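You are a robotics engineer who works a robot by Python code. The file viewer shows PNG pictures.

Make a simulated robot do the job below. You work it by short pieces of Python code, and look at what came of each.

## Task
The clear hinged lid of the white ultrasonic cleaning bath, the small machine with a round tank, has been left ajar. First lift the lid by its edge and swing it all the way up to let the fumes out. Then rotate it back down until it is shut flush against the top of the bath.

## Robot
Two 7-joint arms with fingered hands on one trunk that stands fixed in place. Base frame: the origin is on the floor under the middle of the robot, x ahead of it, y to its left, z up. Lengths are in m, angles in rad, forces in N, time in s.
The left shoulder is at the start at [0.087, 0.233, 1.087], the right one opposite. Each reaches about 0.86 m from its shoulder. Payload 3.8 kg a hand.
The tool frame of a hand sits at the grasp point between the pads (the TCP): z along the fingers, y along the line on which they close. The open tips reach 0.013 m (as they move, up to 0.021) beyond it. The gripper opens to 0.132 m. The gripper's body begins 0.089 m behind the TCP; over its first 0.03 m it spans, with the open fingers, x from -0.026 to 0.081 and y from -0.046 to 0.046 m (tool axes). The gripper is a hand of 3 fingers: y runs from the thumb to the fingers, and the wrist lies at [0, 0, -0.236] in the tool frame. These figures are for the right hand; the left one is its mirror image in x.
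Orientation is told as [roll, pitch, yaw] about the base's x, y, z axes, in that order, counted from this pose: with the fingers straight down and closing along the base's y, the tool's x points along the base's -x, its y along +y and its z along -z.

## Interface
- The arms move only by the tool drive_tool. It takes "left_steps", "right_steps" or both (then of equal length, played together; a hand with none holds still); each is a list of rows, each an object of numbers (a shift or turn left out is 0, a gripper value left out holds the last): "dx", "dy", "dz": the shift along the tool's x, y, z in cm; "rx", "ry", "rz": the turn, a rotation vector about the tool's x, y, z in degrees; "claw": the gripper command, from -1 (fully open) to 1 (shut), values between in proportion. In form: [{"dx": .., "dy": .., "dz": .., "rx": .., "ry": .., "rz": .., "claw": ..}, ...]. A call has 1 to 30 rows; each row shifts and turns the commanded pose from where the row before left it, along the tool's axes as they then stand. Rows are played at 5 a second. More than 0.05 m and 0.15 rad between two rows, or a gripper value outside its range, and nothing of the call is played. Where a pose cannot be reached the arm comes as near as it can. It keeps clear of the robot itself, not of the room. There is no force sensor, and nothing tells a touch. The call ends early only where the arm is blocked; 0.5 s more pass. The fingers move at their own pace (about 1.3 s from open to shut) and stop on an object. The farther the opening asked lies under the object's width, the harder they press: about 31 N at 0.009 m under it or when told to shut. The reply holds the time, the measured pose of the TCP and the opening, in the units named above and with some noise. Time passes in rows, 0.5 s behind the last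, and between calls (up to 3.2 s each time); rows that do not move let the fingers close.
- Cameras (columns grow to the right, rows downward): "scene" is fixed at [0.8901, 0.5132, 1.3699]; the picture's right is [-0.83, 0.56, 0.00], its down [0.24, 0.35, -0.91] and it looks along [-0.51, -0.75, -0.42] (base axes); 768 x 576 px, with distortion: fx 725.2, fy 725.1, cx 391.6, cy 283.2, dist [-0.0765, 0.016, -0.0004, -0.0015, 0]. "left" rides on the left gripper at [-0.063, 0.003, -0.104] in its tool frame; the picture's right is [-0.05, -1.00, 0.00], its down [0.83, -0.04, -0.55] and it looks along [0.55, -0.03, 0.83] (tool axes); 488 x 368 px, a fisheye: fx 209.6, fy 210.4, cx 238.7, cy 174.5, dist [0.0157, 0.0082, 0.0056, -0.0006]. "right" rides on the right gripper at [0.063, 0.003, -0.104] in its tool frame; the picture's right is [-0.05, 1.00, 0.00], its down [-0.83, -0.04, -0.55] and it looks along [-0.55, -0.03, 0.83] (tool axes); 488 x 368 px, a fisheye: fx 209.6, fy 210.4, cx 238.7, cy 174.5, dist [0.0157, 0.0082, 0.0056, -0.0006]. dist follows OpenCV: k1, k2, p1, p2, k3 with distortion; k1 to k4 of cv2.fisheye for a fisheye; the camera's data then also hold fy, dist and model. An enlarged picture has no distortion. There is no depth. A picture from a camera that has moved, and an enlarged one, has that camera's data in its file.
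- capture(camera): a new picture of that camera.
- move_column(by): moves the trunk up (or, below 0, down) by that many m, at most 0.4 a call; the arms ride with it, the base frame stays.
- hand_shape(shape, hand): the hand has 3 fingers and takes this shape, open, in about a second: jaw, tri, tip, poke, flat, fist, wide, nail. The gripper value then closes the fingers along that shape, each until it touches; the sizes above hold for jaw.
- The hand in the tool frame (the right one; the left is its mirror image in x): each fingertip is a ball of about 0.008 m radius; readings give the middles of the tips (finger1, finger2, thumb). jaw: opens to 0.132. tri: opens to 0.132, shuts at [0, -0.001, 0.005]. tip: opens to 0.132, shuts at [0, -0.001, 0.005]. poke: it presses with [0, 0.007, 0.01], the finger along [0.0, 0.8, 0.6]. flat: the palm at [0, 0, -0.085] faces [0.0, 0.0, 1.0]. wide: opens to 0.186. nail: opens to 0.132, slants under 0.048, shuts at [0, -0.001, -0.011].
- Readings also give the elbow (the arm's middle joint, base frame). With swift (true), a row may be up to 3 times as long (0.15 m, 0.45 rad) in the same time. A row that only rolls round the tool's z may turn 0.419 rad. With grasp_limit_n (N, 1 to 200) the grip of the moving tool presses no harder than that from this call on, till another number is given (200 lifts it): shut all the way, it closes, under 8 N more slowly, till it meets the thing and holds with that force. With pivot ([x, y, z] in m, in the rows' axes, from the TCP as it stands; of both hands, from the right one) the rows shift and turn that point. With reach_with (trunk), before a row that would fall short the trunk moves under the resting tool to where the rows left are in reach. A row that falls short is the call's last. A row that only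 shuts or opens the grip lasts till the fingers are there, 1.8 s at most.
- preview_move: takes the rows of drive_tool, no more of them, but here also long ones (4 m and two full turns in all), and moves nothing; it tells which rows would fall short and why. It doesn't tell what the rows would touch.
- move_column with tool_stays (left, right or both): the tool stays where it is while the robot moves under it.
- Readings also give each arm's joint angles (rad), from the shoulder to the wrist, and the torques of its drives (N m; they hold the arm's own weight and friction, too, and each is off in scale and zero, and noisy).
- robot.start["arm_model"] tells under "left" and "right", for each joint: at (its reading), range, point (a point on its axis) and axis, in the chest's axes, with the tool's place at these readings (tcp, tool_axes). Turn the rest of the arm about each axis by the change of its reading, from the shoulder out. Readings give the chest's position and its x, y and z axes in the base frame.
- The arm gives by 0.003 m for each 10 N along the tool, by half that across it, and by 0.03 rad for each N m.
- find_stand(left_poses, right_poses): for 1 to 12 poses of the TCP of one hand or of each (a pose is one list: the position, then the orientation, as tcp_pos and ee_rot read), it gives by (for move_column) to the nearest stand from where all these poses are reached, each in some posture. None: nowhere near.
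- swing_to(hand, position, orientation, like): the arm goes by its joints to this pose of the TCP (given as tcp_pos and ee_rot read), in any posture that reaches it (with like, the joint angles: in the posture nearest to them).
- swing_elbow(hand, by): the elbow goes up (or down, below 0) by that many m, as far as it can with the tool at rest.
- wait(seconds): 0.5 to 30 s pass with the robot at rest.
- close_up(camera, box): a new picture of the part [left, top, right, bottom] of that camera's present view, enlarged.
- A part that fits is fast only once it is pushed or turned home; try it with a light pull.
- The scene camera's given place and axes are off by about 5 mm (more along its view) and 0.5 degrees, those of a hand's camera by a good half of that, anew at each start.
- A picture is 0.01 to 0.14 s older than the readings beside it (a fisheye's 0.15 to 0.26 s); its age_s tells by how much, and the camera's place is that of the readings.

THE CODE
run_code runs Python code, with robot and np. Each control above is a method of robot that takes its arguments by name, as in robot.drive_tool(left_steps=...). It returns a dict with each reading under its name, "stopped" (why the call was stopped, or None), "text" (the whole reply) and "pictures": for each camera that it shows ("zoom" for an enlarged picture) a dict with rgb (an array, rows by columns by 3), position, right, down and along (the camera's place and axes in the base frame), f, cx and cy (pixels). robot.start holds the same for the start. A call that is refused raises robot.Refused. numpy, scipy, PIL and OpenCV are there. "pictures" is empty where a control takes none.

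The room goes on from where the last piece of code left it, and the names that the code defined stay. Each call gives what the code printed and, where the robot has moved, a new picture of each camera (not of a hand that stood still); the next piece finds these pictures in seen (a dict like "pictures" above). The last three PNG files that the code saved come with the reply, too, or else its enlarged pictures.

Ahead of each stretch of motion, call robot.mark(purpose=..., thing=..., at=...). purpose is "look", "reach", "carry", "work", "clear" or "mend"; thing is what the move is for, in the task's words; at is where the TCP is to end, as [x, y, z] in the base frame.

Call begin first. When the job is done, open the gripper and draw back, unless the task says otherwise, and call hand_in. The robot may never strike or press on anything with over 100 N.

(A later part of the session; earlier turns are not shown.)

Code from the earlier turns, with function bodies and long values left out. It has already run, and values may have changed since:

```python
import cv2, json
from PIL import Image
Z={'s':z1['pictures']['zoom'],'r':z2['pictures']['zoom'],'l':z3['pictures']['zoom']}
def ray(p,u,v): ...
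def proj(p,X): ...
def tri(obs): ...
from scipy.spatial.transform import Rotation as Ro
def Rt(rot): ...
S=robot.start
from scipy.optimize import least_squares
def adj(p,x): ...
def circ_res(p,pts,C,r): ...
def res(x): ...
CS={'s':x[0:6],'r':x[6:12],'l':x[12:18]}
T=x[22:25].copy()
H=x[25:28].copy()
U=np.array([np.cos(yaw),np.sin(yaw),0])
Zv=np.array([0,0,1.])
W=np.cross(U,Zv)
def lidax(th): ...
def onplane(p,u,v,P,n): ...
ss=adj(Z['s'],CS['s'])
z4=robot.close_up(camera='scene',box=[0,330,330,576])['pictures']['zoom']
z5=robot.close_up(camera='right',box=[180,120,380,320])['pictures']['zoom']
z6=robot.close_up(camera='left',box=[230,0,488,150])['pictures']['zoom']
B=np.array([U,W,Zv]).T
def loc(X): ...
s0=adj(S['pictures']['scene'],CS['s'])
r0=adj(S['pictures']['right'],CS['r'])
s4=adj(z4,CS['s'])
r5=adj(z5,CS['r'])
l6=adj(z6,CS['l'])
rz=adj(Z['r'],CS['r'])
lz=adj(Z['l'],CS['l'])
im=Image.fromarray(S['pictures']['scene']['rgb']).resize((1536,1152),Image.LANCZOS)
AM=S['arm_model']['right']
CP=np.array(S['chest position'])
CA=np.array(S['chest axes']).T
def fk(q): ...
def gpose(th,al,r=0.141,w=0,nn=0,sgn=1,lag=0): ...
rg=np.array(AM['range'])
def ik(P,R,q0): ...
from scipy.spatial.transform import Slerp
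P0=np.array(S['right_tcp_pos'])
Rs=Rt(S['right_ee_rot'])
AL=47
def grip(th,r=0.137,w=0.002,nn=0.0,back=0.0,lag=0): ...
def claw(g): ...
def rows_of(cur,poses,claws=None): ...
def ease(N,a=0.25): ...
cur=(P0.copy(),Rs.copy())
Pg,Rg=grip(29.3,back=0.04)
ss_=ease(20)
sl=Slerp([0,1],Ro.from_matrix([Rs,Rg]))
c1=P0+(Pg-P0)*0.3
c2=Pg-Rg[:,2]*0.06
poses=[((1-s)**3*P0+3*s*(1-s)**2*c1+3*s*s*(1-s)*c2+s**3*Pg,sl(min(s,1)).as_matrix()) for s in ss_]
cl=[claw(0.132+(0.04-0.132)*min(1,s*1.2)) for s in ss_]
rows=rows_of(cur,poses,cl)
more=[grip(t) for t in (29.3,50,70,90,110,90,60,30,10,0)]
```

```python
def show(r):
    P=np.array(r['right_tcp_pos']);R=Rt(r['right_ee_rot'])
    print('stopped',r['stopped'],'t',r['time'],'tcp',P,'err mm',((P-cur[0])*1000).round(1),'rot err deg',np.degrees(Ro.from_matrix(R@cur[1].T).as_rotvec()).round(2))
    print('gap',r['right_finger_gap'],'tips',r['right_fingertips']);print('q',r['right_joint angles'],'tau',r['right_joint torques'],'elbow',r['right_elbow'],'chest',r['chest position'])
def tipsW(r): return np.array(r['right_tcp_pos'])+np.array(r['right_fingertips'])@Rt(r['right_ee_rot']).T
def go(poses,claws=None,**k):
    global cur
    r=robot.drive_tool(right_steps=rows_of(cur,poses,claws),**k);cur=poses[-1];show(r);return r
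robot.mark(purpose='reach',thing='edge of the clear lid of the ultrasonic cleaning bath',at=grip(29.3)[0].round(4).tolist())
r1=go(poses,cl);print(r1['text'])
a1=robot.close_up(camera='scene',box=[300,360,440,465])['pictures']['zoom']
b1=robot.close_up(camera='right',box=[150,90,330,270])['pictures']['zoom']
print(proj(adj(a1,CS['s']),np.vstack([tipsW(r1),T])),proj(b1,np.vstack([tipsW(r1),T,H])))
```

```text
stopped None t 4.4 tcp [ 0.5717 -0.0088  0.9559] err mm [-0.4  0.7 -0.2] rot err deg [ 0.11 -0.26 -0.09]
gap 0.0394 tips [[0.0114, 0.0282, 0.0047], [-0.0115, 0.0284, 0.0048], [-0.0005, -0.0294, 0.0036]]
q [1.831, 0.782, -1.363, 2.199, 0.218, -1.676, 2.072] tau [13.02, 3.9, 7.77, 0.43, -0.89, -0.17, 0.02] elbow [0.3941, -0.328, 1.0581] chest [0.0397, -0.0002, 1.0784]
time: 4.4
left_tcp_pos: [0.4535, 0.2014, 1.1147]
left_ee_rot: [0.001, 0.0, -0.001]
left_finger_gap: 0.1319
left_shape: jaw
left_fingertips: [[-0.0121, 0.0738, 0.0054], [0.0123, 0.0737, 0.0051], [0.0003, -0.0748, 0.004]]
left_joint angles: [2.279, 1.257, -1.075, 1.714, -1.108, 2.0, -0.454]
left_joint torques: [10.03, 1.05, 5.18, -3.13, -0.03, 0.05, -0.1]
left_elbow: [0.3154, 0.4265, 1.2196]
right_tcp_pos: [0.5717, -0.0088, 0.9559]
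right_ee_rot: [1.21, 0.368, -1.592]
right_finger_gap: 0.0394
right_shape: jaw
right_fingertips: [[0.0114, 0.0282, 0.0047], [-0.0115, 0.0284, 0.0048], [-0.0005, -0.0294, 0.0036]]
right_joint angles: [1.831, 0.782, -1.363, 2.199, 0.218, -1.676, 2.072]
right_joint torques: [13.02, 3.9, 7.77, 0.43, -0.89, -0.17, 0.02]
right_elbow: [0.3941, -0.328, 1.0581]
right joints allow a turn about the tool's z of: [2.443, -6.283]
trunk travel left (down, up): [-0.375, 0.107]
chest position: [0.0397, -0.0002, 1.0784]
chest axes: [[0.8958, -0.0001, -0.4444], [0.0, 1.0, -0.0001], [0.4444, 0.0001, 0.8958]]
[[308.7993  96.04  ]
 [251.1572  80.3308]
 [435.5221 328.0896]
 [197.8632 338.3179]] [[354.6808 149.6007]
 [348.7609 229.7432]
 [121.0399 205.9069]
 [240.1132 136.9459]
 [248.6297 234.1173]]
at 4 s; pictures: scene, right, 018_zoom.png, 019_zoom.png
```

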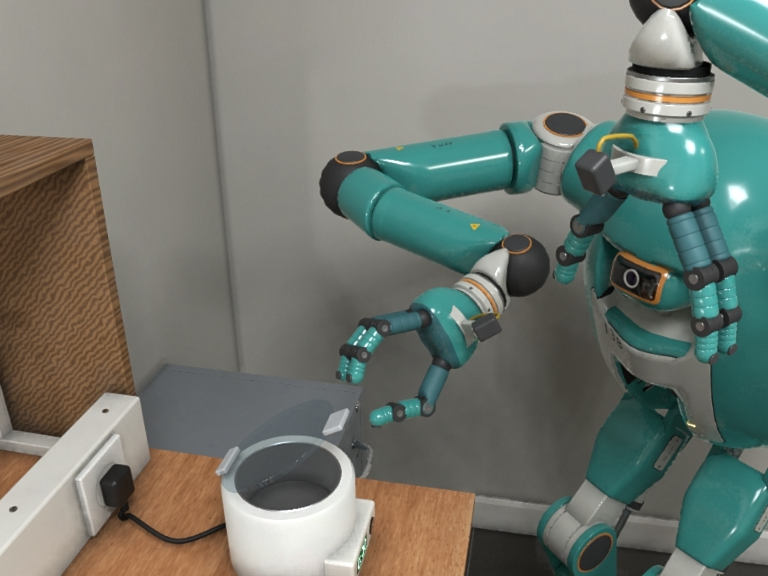

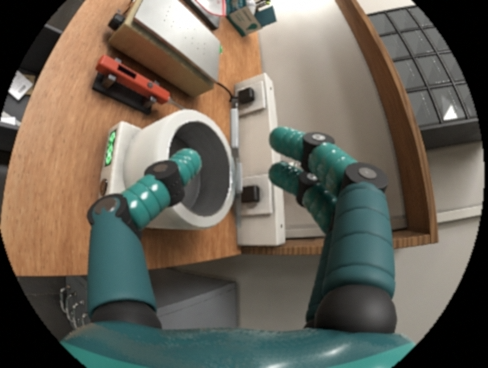

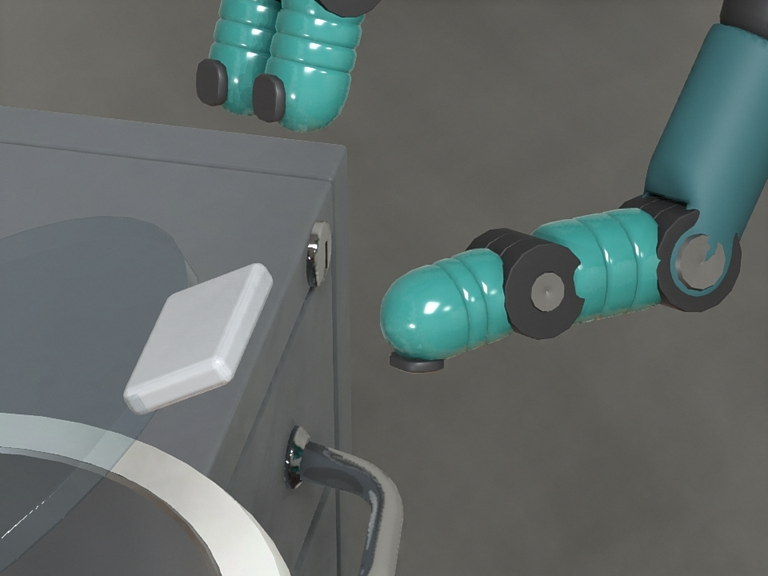

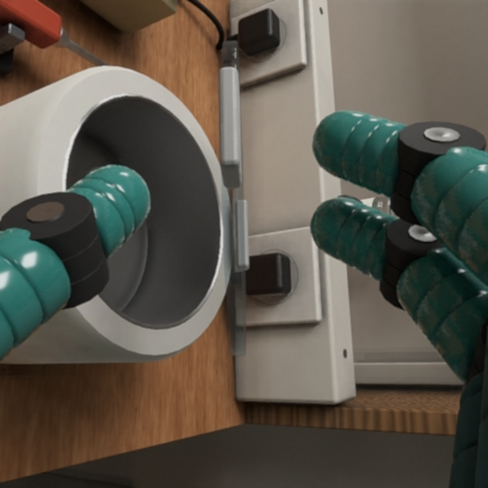

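```python
ss_=ease(6,0.35)
poses=[grip(29.3,back=0.04*(1-s)) for s in ss_]
cl=[claw(0.04-0.02*s) for s in ss_]
r2=go(poses+[poses[-1]],cl+[1.0],grasp_limit_n=4)
a2=robot.close_up(camera='scene',box=[280,360,420,465])['pictures']['zoom']
b2=robot.close_up(camera='right',box=[180,110,300,230])['pictures']['zoom']
def lidloc(X,th):
    l,n=lidax(th);return ((np.array(X)-H)@np.array([l,W,n]).T).round(4)
print(lidloc(tipsW(r2),29.3))
```

```text
stopped None t 7.2 tcp [ 0.6102 -0.0055  0.9411] err mm [ 0.6 -0.3 -1.7] rot err deg [ 0.05 -0.09  0.08]
gap 0.0021 tips [[0.0127, 0.0098, 0.0052], [-0.0118, 0.0082, 0.0057], [0.0005, -0.0106, 0.0032]]
q [1.826, 0.777, -1.379, 2.068, 0.201, -1.548, 2.056] tau [13.97, 4.23, 8.31, 0.47, -0.99, -0.06, -0.04] elbow [0.3982, -0.3312, 1.053] chest [0.0415, -0.0014, 1.0764]
[[ 0.1448  0.011   0.0087]
 [ 0.1265 -0.0053  0.007 ]
 [ 0.1372  0.0013 -0.0118]]
at 7 s; pictures: scene, right, 022_zoom.png, 023_zoom.png
```

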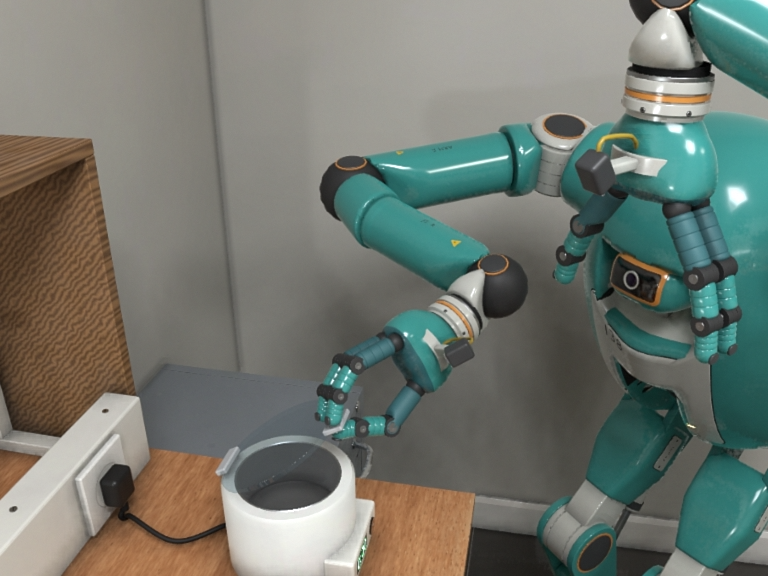

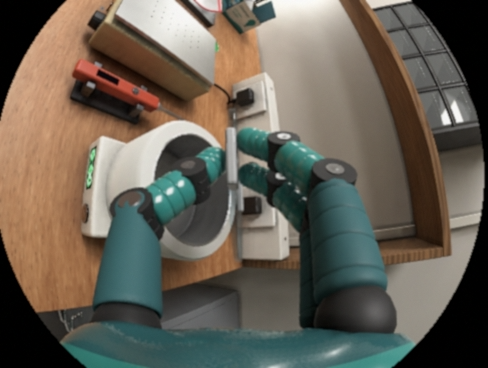

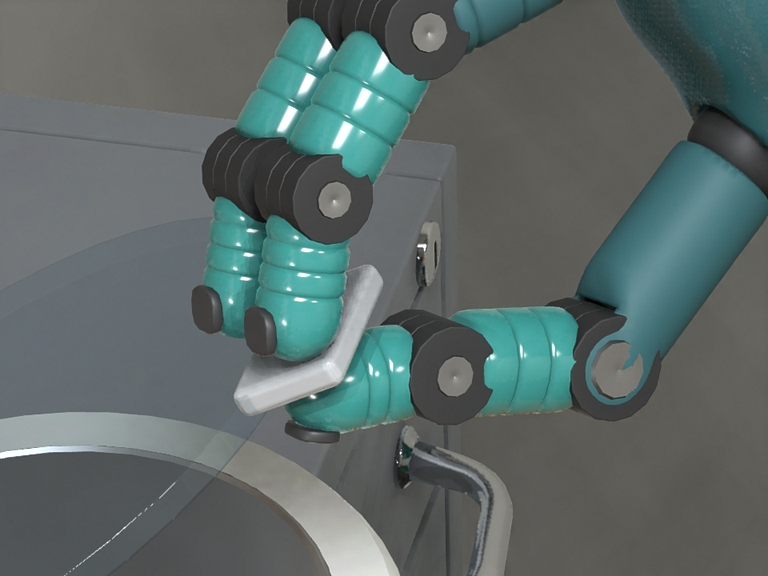

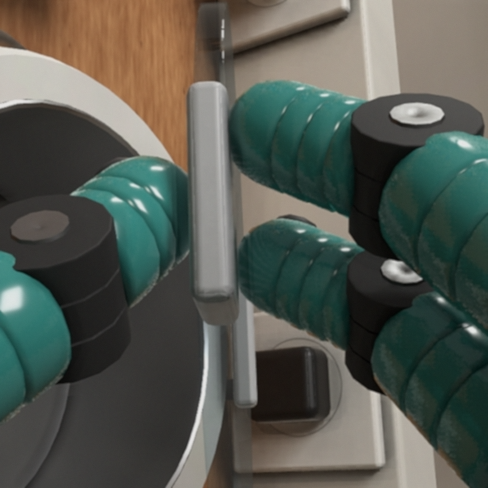

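```python
hb0=robot.close_up(camera='scene',box=[195,425,300,505])['pictures']['zoom']
A=H-lidax(29.3)[1]*0.002
def rot(pose,deg,A):
    Rr=Ro.from_rotvec(W*np.radians(deg)).as_matrix();return A+Rr@(pose[0]-A),Rr@pose[1]
TH=29.3
base=cur
robot.mark(purpose='work',thing='clear lid of the ultrasonic cleaning bath: swing it all the way up',at=rot(base,100-TH,A)[0].round(4).tolist())
r3=go([rot(base,(60-TH)*s,A) for s in ease(9,0.3)]);TH=60
hb1=robot.close_up(camera='scene',box=[195,425,300,505])['pictures']['zoom']
a3=robot.close_up(camera='scene',box=[200,310,400,480])['pictures']['zoom']
b3=robot.close_up(camera='right',box=[180,110,300,230])['pictures']['zoom']
print(lidloc(tipsW(r3),60))
```

```text
stopped None t 9.4 tcp [ 0.6467 -0.0429  0.9957] err mm [-0.8 -0.7  0.8] rot err deg [-0.09 -0.32  0.06]
gap 0.001 tips [[0.0113, 0.011, 0.0056], [-0.0118, 0.0082, 0.0057], [0.0005, -0.0106, 0.0032]]
q [1.84, 0.998, -1.063, 1.92, 0.838, -1.204, 1.969] tau [14.48, 4.76, 8.89, -0.32, -0.75, 0.57, -0.03] elbow [0.3719, -0.3909, 1.0872] chest [0.0411, -0.0005, 1.0742]
[[ 0.1447  0.0091  0.0116]
 [ 0.1276 -0.0065  0.0088]
 [ 0.1383 -0.     -0.01  ]]
at 9 s; pictures: scene, right, 027_zoom.png, 028_zoom.png, 029_zoom.png
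```

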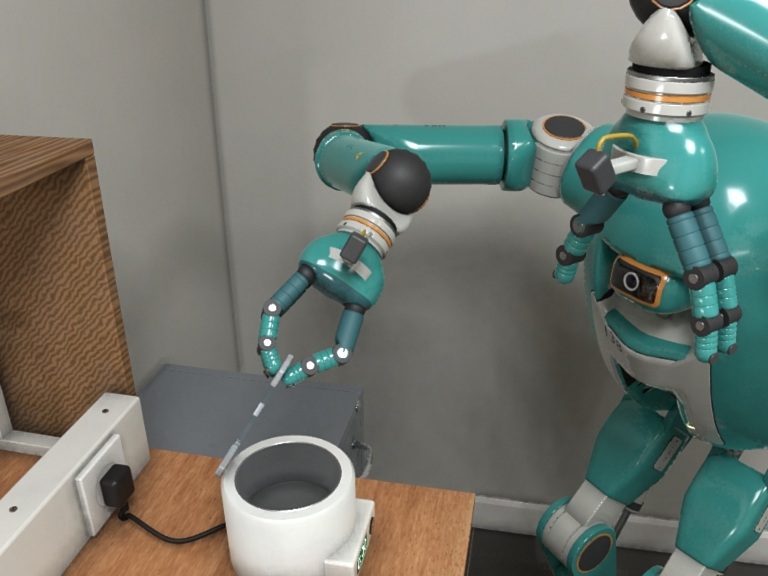

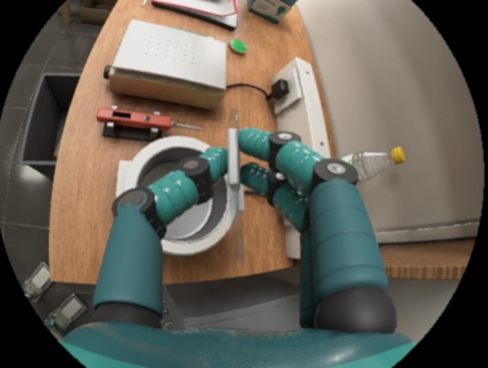

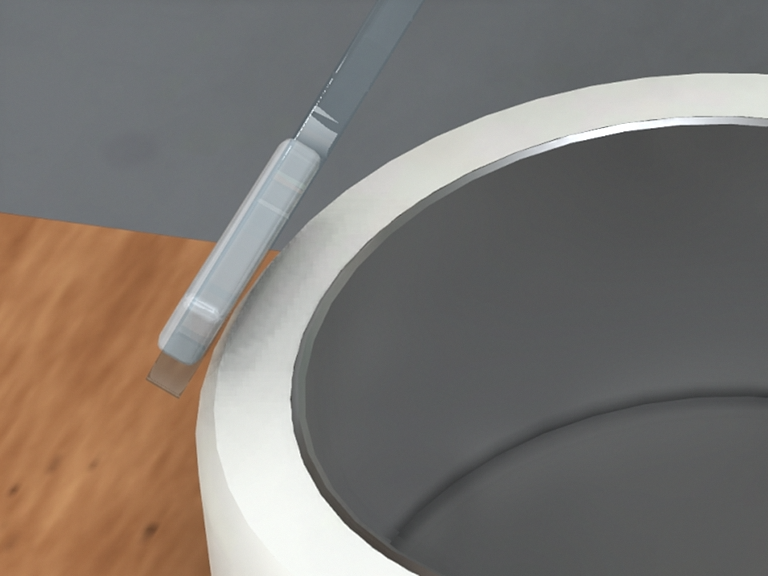

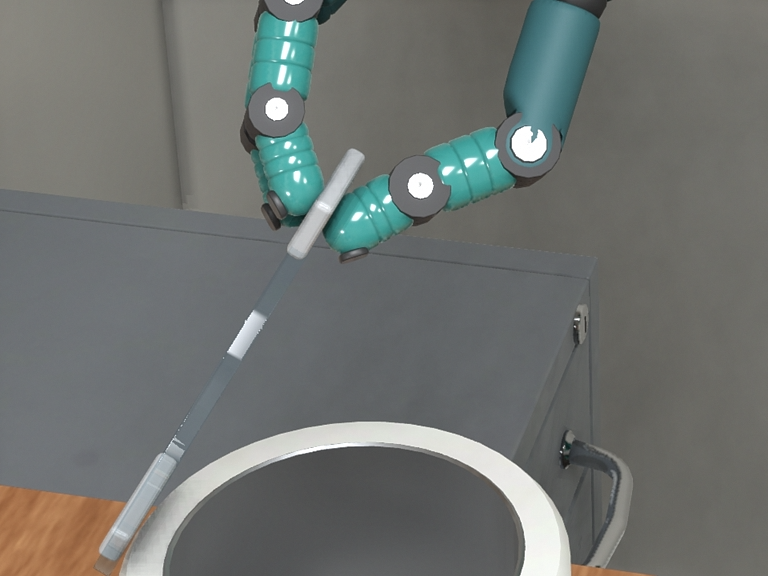

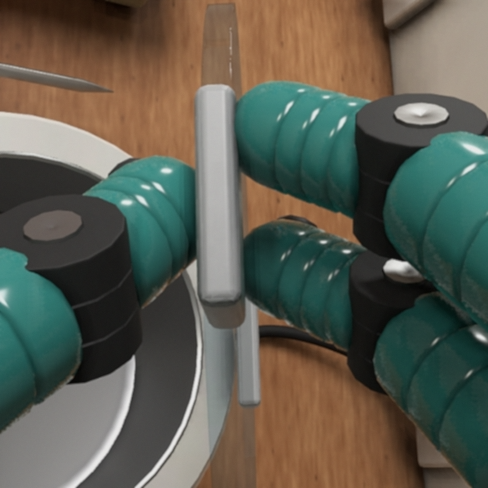

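```python
hh=adj(hb1,CS['s'])
p0=onplane(hh,247,260,H,W);p1=onplane(hh,240.5,251.5,H,W)
dv=np.array([(p1-p0)@U,(p1-p0)@Zv]);t=np.radians(30.7);Rm=np.array([[np.cos(t),-np.sin(t)],[np.sin(t),np.cos(t)]])
ha=np.linalg.solve(Rm-np.eye(2),dv);print('shift',dv,'H-A (U,Z)',ha,'used',(H-A)@U,(H-A)@Zv)
def gray(p): return cv2.cvtColor(p['rgb'],cv2.COLOR_RGB2GRAY).astype(np.float32)
def shift(ref,new,box,m=25):
    x0,y0,x1,y1=box;t=gray(ref)[y0:y1,x0:x1];g=gray(new);X0=max(0,x0-m);Y0=max(0,y0-m)
    sc=cv2.matchTemplate(g[Y0:y1+m,X0:x1+m],t,cv2.TM_CCOEFF_NORMED);j,i=np.unravel_index(sc.argmax(),sc.shape)
    def sub(v,k): return 0 if k in(0,len(v)-1) else 0.5*(v[k-1]-v[k+1])/(v[k-1]-2*v[k]+v[k+1])
    return round(float(i+sub(sc[j],i)+X0-x0),2),round(float(j+sub(sc[:,i],j)+Y0-y0),2),round(float(sc.max()),3)
def bath():
    p=robot.close_up(camera='scene',box=[200,380,400,576])['pictures']['zoom']
    print('bath shift px (0.37 mm each): rim',shift(Z['s'],p,(330,300,520,410)),'panel',shift(Z['s'],p,(500,380,620,550)));return p
p=bath()
```

```text
shift [-0.0009  0.0015] H-A (U,Z) [0.0031 0.0009] used -0.0009787649034977257 0.0017441385448642155
bath shift px (0.37 mm each): rim (0.06, 0.09, 0.997) panel (-0.0, 0.0, 0.994)
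at 9 s; pictures: 031_zoom.png
```

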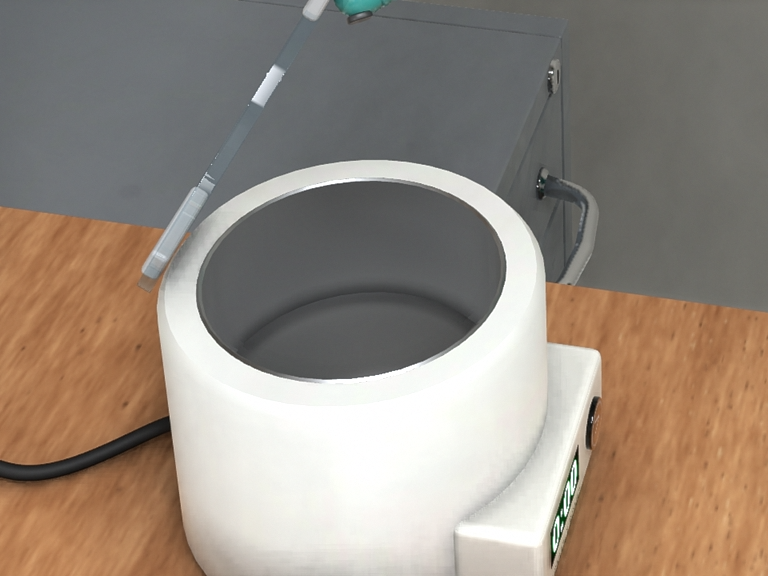

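```python
A=H-U*0.0028-Zv*0.001
base=(np.array(r3['right_tcp_pos']),cur[1]);TB=60
def status(r):
    l,n=lidax(TH);er=np.array(r['right_tcp_pos'])-cur[0]
    p=robot.close_up(camera='scene',box=[200,380,400,576])['pictures']['zoom']
    sh=shift(Z['s'],p,(330,300,520,410));ty=r['right_fingertips'][2][1]
    print('TH',TH,'err l,n mm',round(er@l*1000,1),round(er@n*1000,1),'thumb y',ty,'rim shift',sh)
    return r['stopped'] is not None or np.hypot(*sh[:2])>1.5 or ty<-0.0122 or er@n<-0.0028
log=[]
for tgt,N in ((82,7),(86,2),(90,2),(94,2),(98,2),(102,2),(106,2),(110,2)):
    r=go([rot(base,TH+(tgt-TH)*s-TB,A) for s in ease(N,0.3)]);TH=tgt;log.append(r)
    if status(r): break
a4=robot.close_up(camera='scene',box=[130,310,370,490])['pictures']['zoom']
b4=robot.close_up(camera='right',box=[180,110,300,230])['pictures']['zoom']
```

```text
stopped None t 11.0 tcp [ 0.6835 -0.0787  1.0126] err mm [ 0.2 -0.  -1.3] rot err deg [0.19 0.07 0.05]
gap 0.0009 tips [[0.0113, 0.011, 0.0056], [-0.0118, 0.0082, 0.0057], [0.0005, -0.0106, 0.0032]]
q [1.805, 1.051, -0.927, 1.614, 1.339, -1.059, 1.716] tau [15.99, 5.54, 10.01, 0.6, -0.22, 1.06, 0.0] elbow [0.3635, -0.4067, 1.0895] chest [0.0399, -0.0001, 1.0758]
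TH 82 err l,n mm -1.3 -0.0 thumb y -0.0106 rim shift (0.08, 0.1, 0.997)
stopped None t 11.9 tcp [ 0.6909 -0.0867  1.0141] err mm [ 0.5 -1.1 -0.9] rot err deg [-0.02 -0.23  0.05]
gap 0.0005 tips [[0.0113, 0.011, 0.0056], [-0.0118, 0.0082, 0.0057], [0.0005, -0.0106, 0.0032]]
q [1.792, 1.045, -0.901, 1.545, 1.421, -1.058, 1.655] tau [16.3, 5.23, 8.9, 0.44, -0.08, 1.01, -0.09] elbow [0.3606, -0.407, 1.0873] chest [0.0399, 0.0, 1.0758]
TH 86 err l,n mm -1.0 1.1 thumb y -0.0106 rim shift (0.06, 0.09, 0.997)
stopped None t 12.8 tcp [ 0.6967 -0.093   1.0137] err mm [-0.8 -0.5 -1.8] rot err deg [0.01 0.04 0.1 ]
gap 0.0005 tips [[0.0113, 0.011, 0.0056], [-0.0118, 0.0082, 0.0057], [0.0005, -0.0106, 0.0032]]
q [1.785, 1.035, -0.873, 1.47, 1.503, -1.07, 1.599] tau [16.76, 5.77, 9.59, 0.35, 0.02, 1.07, -0.04] elbow [0.3606, -0.4061, 1.0858] chest [0.04, 0.0001, 1.0758]
TH 90 err l,n mm -1.8 -0.2 thumb y -0.0106 rim shift (0.05, 0.09, 0.997)
stopped None t 13.5 tcp [ 0.7044 -0.099   1.0142] err mm [-0.2  0.4 -1. ] rot err deg [ 0.05 -0.13  0.04]
gap 0.0005 tips [[0.0113, 0.011, 0.0056], [-0.0118, 0.0082, 0.0057], [0.0005, -0.0106, 0.0032]]
q [1.775, 1.021, -0.846, 1.395, 1.576, -1.082, 1.545] tau [17.64, 5.69, 9.42, 0.7, 0.12, 1.25, -0.08] elbow [0.3644, -0.4036, 1.0815] chest [0.0401, 0.0, 1.0757]
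TH 94 err l,n mm -1.0 -0.4 thumb y -0.0106 rim shift (-0.33, 0.05, 0.995)
stopped None t 14.3 tcp [ 0.7117 -0.1078  1.0138] err mm [-0.  -1.5 -0.5] rot err deg [0.02 0.08 0.08]
gap 0.0005 tips [[0.0113, 0.011, 0.0056], [-0.0117, 0.0095, 0.0059], [0.0005, -0.0106, 0.0032]]
q [1.772, 0.998, -0.82, 1.3, 1.649, -1.11, 1.484] tau [17.42, 6.12, 9.32, 0.98, 0.28, 1.06, -0.08] elbow [0.3678, -0.397, 1.0769] chest [0.0399, 0.0001, 1.0758]
TH 98 err l,n mm -0.3 1.1 thumb y -0.0106 rim shift (-0.42, 0.05, 0.995)
stopped None t 15.1 tcp [ 0.7184 -0.1132  1.0111] err mm [-0.3 -0.  -1.5] rot err deg [ 0.15 -0.1   0.15]
gap 0.0005 tips [[0.0113, 0.011, 0.0056], [-0.0117, 0.0095, 0.0059], [0.0005, -0.0106, 0.0032]]
q [1.765, 0.976, -0.792, 1.21, 1.714, -1.136, 1.426] tau [17.69, 6.08, 8.79, 1.27, 0.39, 0.97, -0.06] elbow [0.3716, -0.3914, 1.075] chest [0.04, 0.0001, 1.0758]
TH 102 err l,n mm -1.5 0.1 thumb y -0.0106 rim shift (-1.93, 0.86, 0.995)
at 15 s; pictures: scene, right, 043_zoom.png, 044_zoom.png, 045_zoom.png
```

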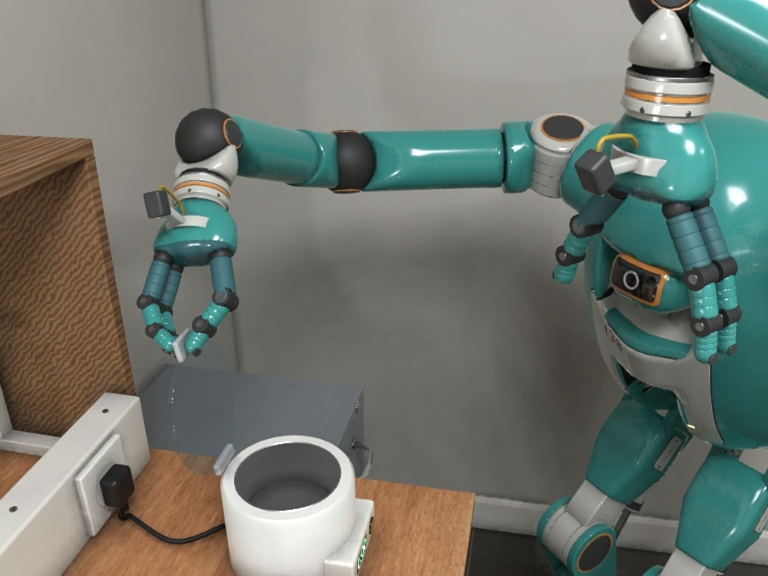

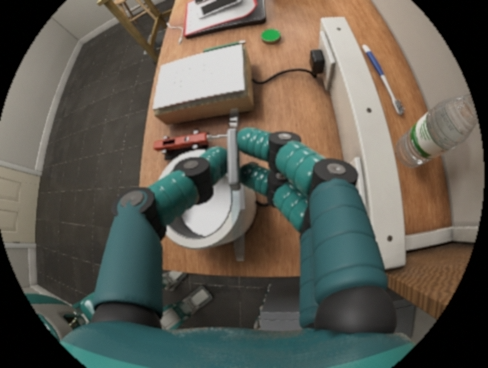

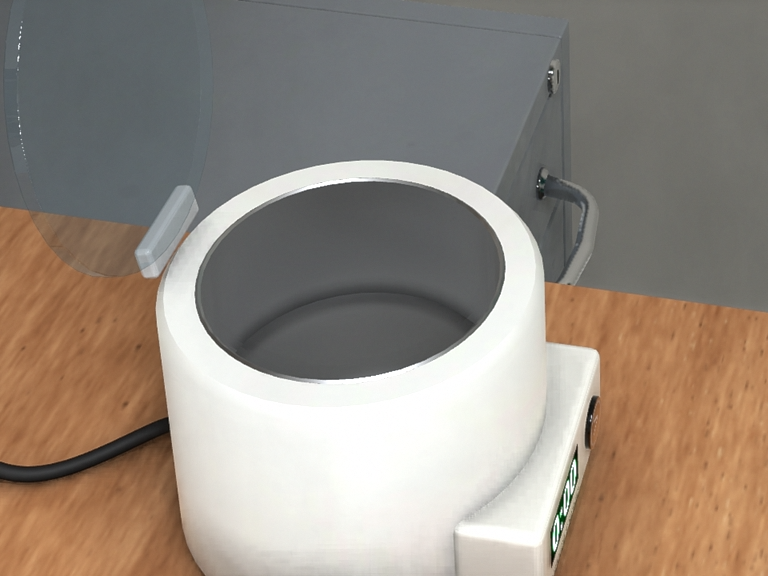

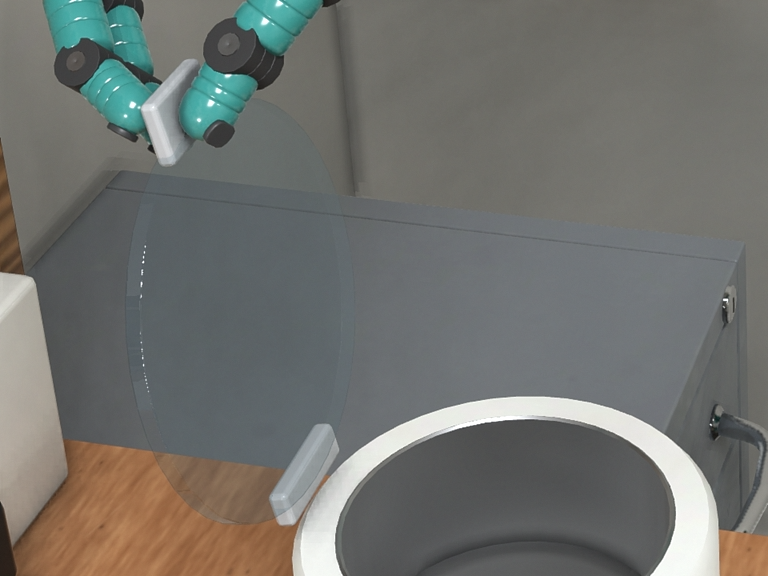

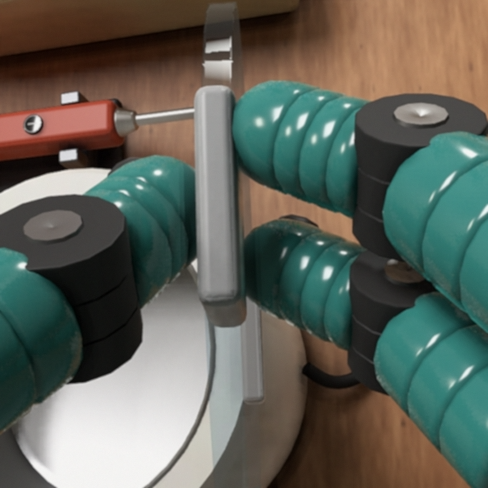

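```python
def bath2():
    p=robot.close_up(camera='scene',box=[200,380,400,576])['pictures']['zoom']
    for nm,bx in (('rim near',(330,300,520,410)),('rim far',(300,150,520,260)),('rim back',(190,280,280,390)),('display',(540,390,610,555)),('panel corner',(440,495,545,550)),('lock(static)',(530,50,580,110))):
        print(nm,shift(Z['s'],p,bx,m=20))
    return p
p=bath2()
hb2=robot.close_up(camera='scene',box=[195,425,300,505])['pictures']['zoom']
ta=robot.close_up(camera='scene',box=[130,310,235,390])['pictures']['zoom']
```

```text
rim near (-1.93, 0.86, 0.995)
rim far (-1.22, 0.23, 0.94)
rim back (-0.45, 1.22, 0.983)
display (-0.29, -1.67, 0.944)
panel corner (-0.09, -0.31, 0.961)
lock(static) (-0.03, -0.04, 0.975)
at 15 s; pictures: 047_zoom.png, 048_zoom.png, 049_zoom.png
```

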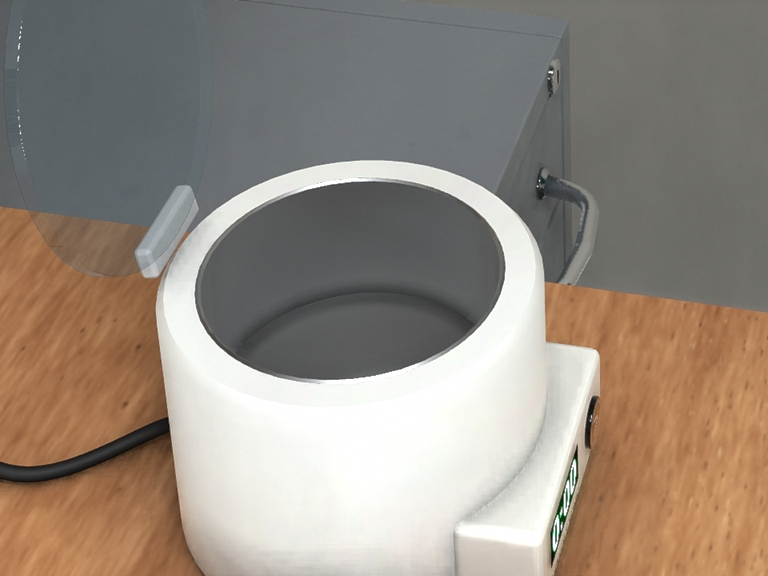

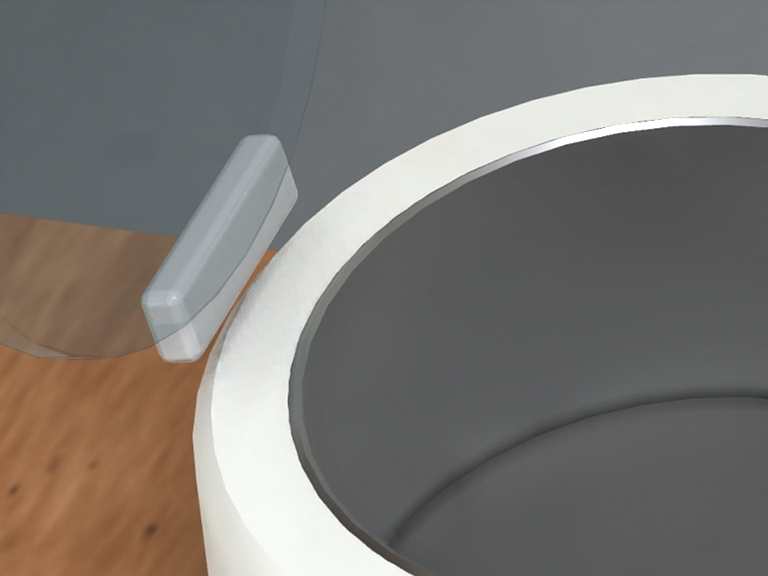

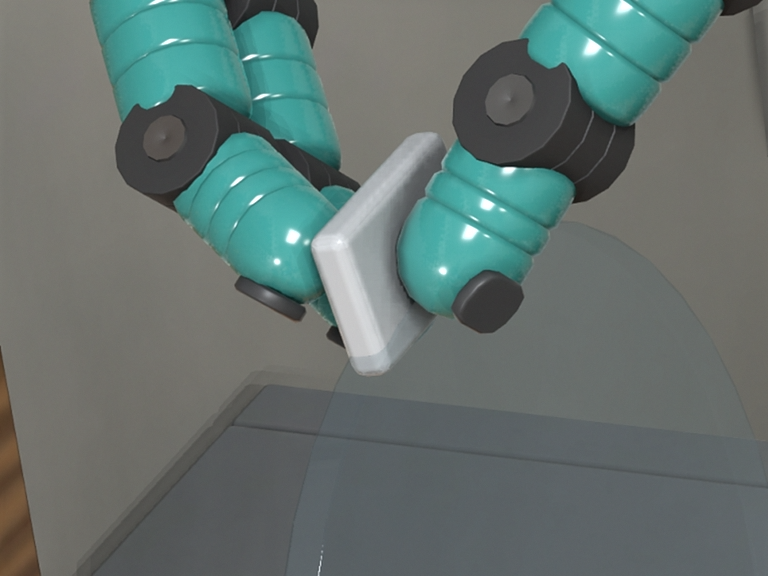

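```python
pt=onplane(adj(ta,CS['s']),381,254,H,W);ph=onplane(adj(hb2,CS['s']),219.5,248,H,W);v=pt-ph
print('lid angle',np.degrees(np.arctan2(v[2],v@U)),np.linalg.norm(v),loc(ph),loc(pt))
tgt=104
r=go([rot(base,TH+(tgt-TH)*s-TB,A) for s in ease(2,0.3)]);TH=tgt;log.append(r);status(r)
p=bath2()
hb3=robot.close_up(camera='scene',box=[195,425,300,505])['pictures']['zoom']
ta3=robot.close_up(camera='scene',box=[130,310,235,390])['pictures']['zoom']
```

```text
lid angle 102.11677427407143 0.1395477538262447 [-0.0039  0.      0.8757] [-0.0332  0.      1.0121]
stopped None t 15.7 tcp [ 0.722  -0.117   1.0114] err mm [-0.2 -0.4 -0.2] rot err deg [-0.25 -0.02  0.05]
gap 0.0005 tips [[0.0113, 0.011, 0.0056], [-0.0117, 0.0095, 0.0059], [0.0005, -0.0106, 0.0032]]
q [1.77, 0.962, -0.785, 1.161, 1.74, -1.159, 1.401] tau [17.72, 6.62, 8.5, 1.67, 0.43, 0.87, -0.05] elbow [0.3761, -0.3884, 1.0718] chest [0.0401, 0.0001, 1.0757]
TH 104 err l,n mm -0.1 0.2 thumb y -0.0106 rim shift (-1.94, 0.85, 0.995)
rim near (-1.94, 0.85, 0.995)
rim far (-1.24, 0.23, 0.94)
rim back (-0.48, 1.22, 0.983)
display (-0.3, -1.7, 0.944)
panel corner (-0.11, -0.32, 0.961)
lock(static) (-0.02, -0.03, 0.975)
at 16 s; pictures: scene, right, 052_zoom.png, 053_zoom.png, 054_zoom.png
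```

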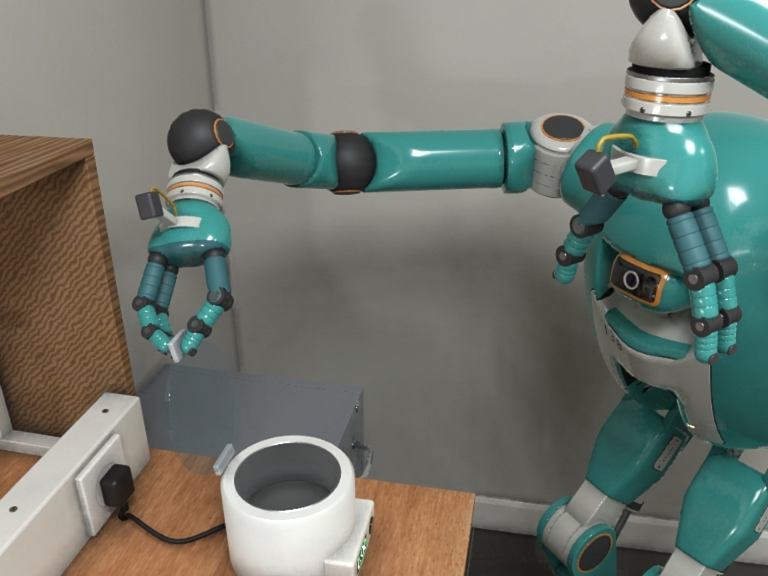

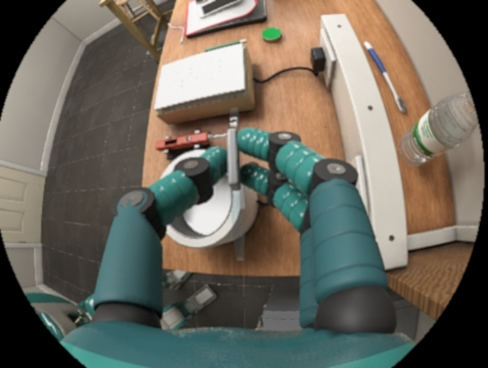

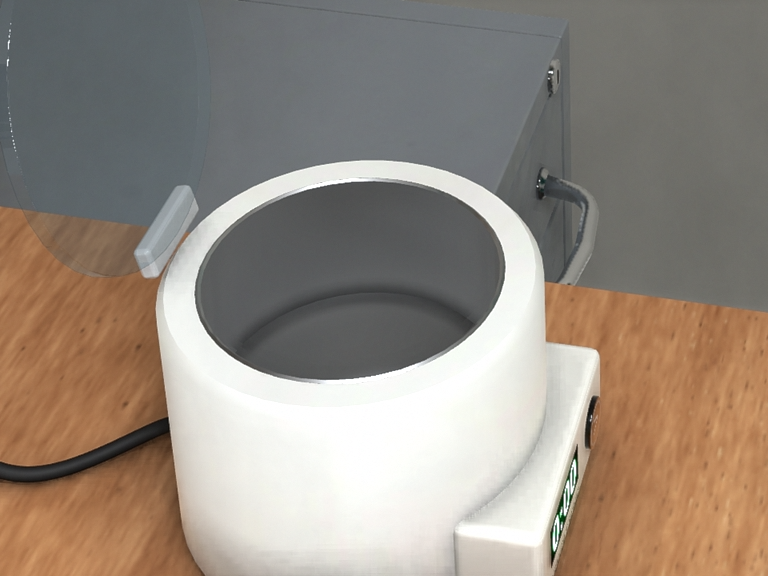

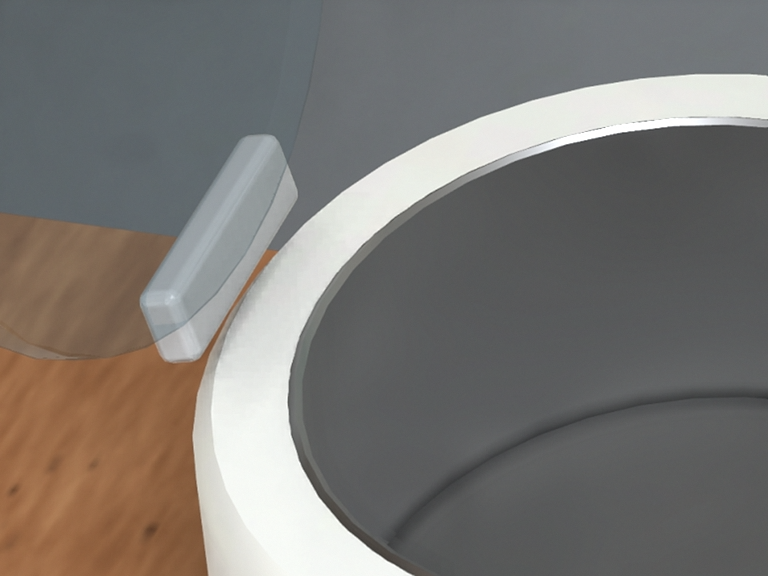

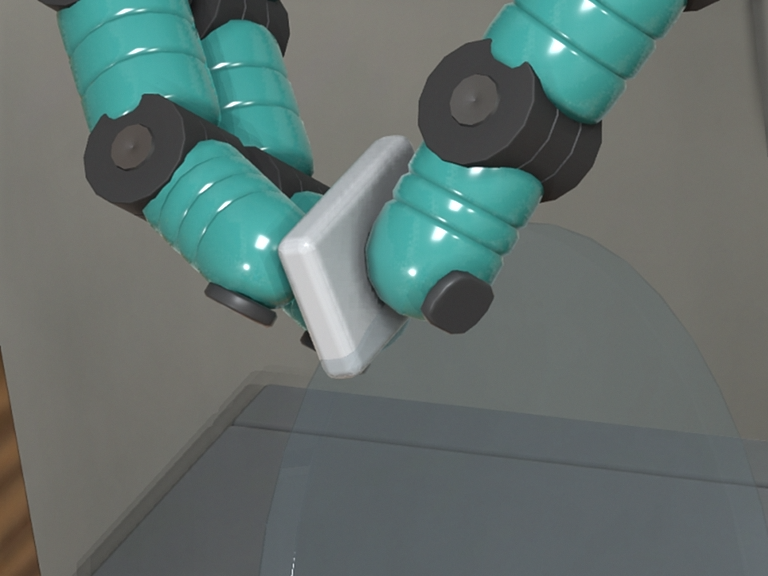

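```python
ref=p
def status2(r):
    global ref
    l,n=lidax(TH);er=np.array(r['right_tcp_pos'])-cur[0]
    p=robot.close_up(camera='scene',box=[200,380,400,576])['pictures']['zoom']
    sh=shift(ref,p,(330,300,520,410));s2=shift(ref,p,(540,390,610,555));ty=r['right_fingertips'][2][1];ref=p
    print('TH',TH,'err l,n mm',round(er@l*1000,1),round(er@n*1000,1),'thumb y',ty,'rim shift',sh,'display',s2)
    return r['stopped'] is not None or np.hypot(*sh[:2])>1.8 or ty<-0.0122 or er@n<-0.0028
for tgt in (107.5,111,114):
    r=go([rot(base,TH+(tgt-TH)*s-TB,A) for s in ease(2,0.3)]);TH=tgt;log.append(r)
    if status2(r): break
p=bath2()
hb4=robot.close_up(camera='scene',box=[195,425,300,505])['pictures']['zoom']
ta4=robot.close_up(camera='scene',box=[130,310,235,390])['pictures']['zoom']
```

```text
stopped None t 16.4 tcp [ 0.7284 -0.1211  1.0098] err mm [0.2 1.3 0.5] rot err deg [ 0.1  -0.28  0.18]
gap 0.0007 tips [[0.0124, 0.0085, 0.0054], [-0.0128, 0.0083, 0.0062], [0.0002, -0.01, 0.0045]]
q [1.768, 0.935, -0.761, 1.075, 1.789, -1.185, 1.356] tau [16.41, 8.54, 8.24, 0.99, 0.04, 0.97, -0.02] elbow [0.377, -0.3801, 1.0704] chest [0.0398, 0.0004, 1.0758]
TH 107.5 err l,n mm 0.3 -0.9 thumb y -0.01 rim shift (-1.88, -3.83, 0.999) display (0.3, -6.29, 0.901)
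rim near (-3.81, -2.95, 0.996)
rim far (-2.12, -2.35, 0.937)
rim back (-2.15, -1.96, 0.984)
display (0.01, -7.64, 0.859)
panel corner (1.65, -6.42, 0.955)
lock(static) (-0.02, -0.04, 0.975)
at 16 s; pictures: scene, right, 058_zoom.png, 059_zoom.png, 060_zoom.png
```

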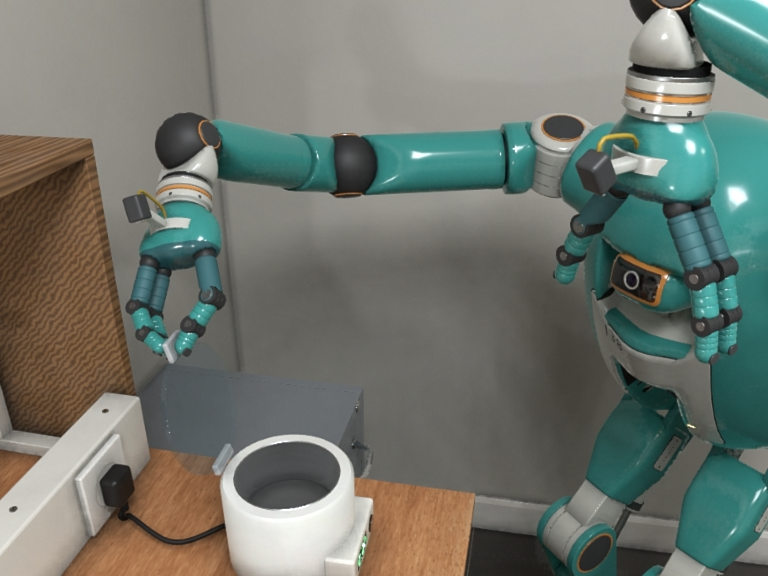

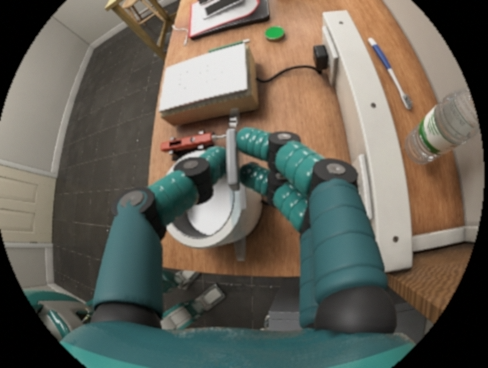

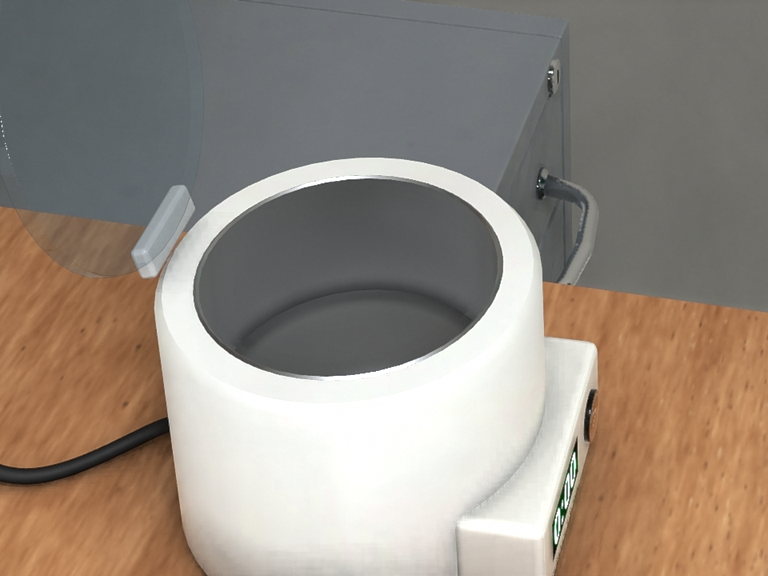

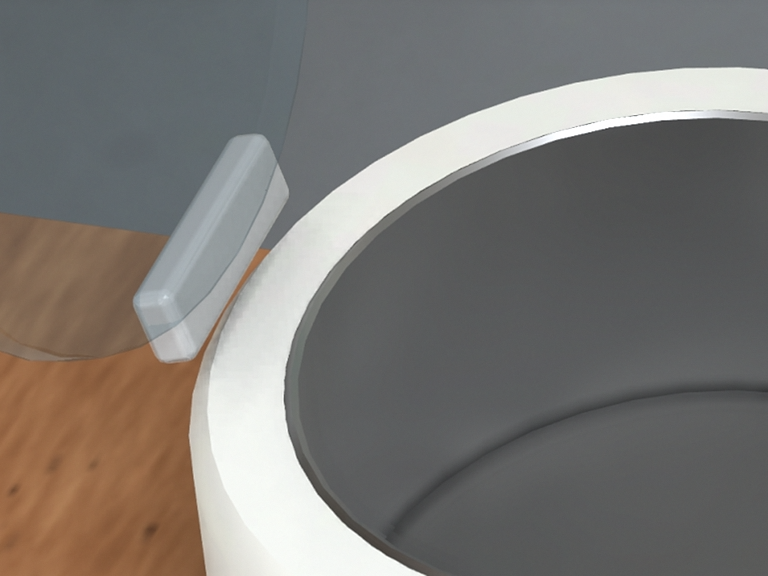

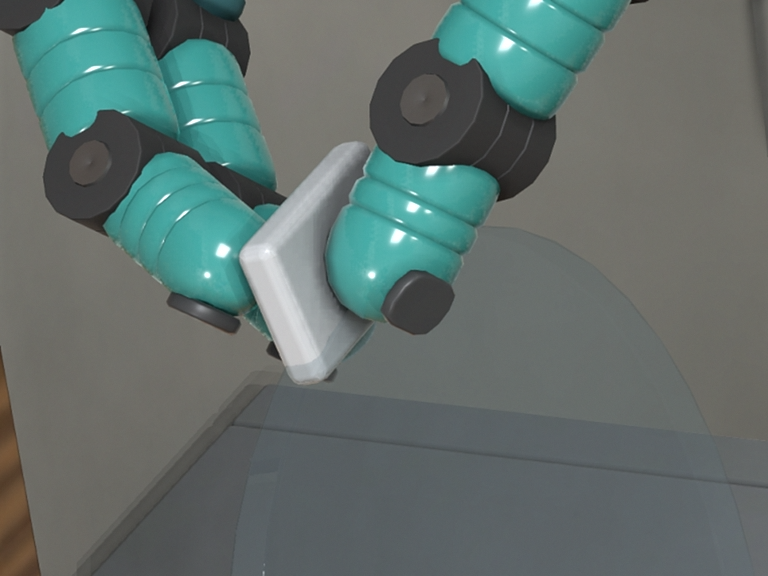

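```python
r=go([rot(base,105-TB,A)]*2);TH=105
robot.wait(seconds=2)
p=bath2()
hb5=robot.close_up(camera='scene',box=[130,310,400,520])['pictures']['zoom']
robot.mark(purpose='work',thing='clear lid of the ultrasonic cleaning bath: rotate it down until shut flush',at=rot(base,0-TB,A)[0].round(4).tolist())
tgt=11
r5=go([rot(base,TH+(tgt-TH)*s-TB,A) for s in ease(22,0.25)]);TH=tgt
p=bath2()
b5=robot.close_up(camera='right',box=[170,100,310,240])['pictures']['zoom']
print(loc(tipsW(r5)))
```

```text
stopped None t 17.1 tcp [ 0.7248 -0.1174  1.0113] err mm [0.9 0.9 0.3] rot err deg [ 0.13 -0.09  0.16]
gap 0.0 tips [[0.0119, 0.0107, 0.0062], [-0.0115, 0.01, 0.0065], [0.0002, -0.01, 0.0045]]
q [1.766, 0.953, -0.771, 1.133, 1.756, -1.166, 1.386] tau [16.73, 7.15, 8.09, 1.97, 0.42, 0.83, -0.01] elbow [0.3724, -0.3881, 1.0707] chest [0.0401, 0.0001, 1.0757]
rim near (-1.29, -2.9, 0.995)
rim far (-1.85, -2.1, 0.942)
rim back (-0.94, -2.06, 0.985)
display (0.06, -6.91, 0.837)
panel corner (2.21, -5.91, 0.957)
lock(static) (-0.03, -0.03, 0.976)
stopped None t 23.7 tcp [0.5964 0.005  0.8997] err mm [-1.9  0.6  0.8] rot err deg [ 0.01 -0.17  0.37]
gap 0.0012 tips [[0.0125, 0.0103, 0.0049], [-0.0121, 0.0089, 0.0064], [0.0, -0.0098, 0.0047]]
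q [1.817, 0.646, -1.632, 2.0, -0.117, -1.698, 2.033] tau [13.7, 4.72, 7.26, -0.1, -0.77, -0.69, -0.03] elbow [0.4006, -0.2911, 1.0233] chest [0.041, -0.0003, 1.0741]
rim near (-1.19, -2.14, 0.994)
rim far (-2.42, -1.79, 0.753)
rim back (-0.38, -1.71, 0.984)
display (0.78, -5.93, 0.887)
panel corner (2.16, -4.77, 0.958)
lock(static) (11.98, 20.0, 0.208)
[[ 0.1429  0.0085  0.9109]
 [ 0.1243 -0.007   0.9059]
 [ 0.1377 -0.0001  0.8895]]
at 24 s; pictures: scene, right, 065_zoom.png, 067_zoom.png, 068_zoom.png
```

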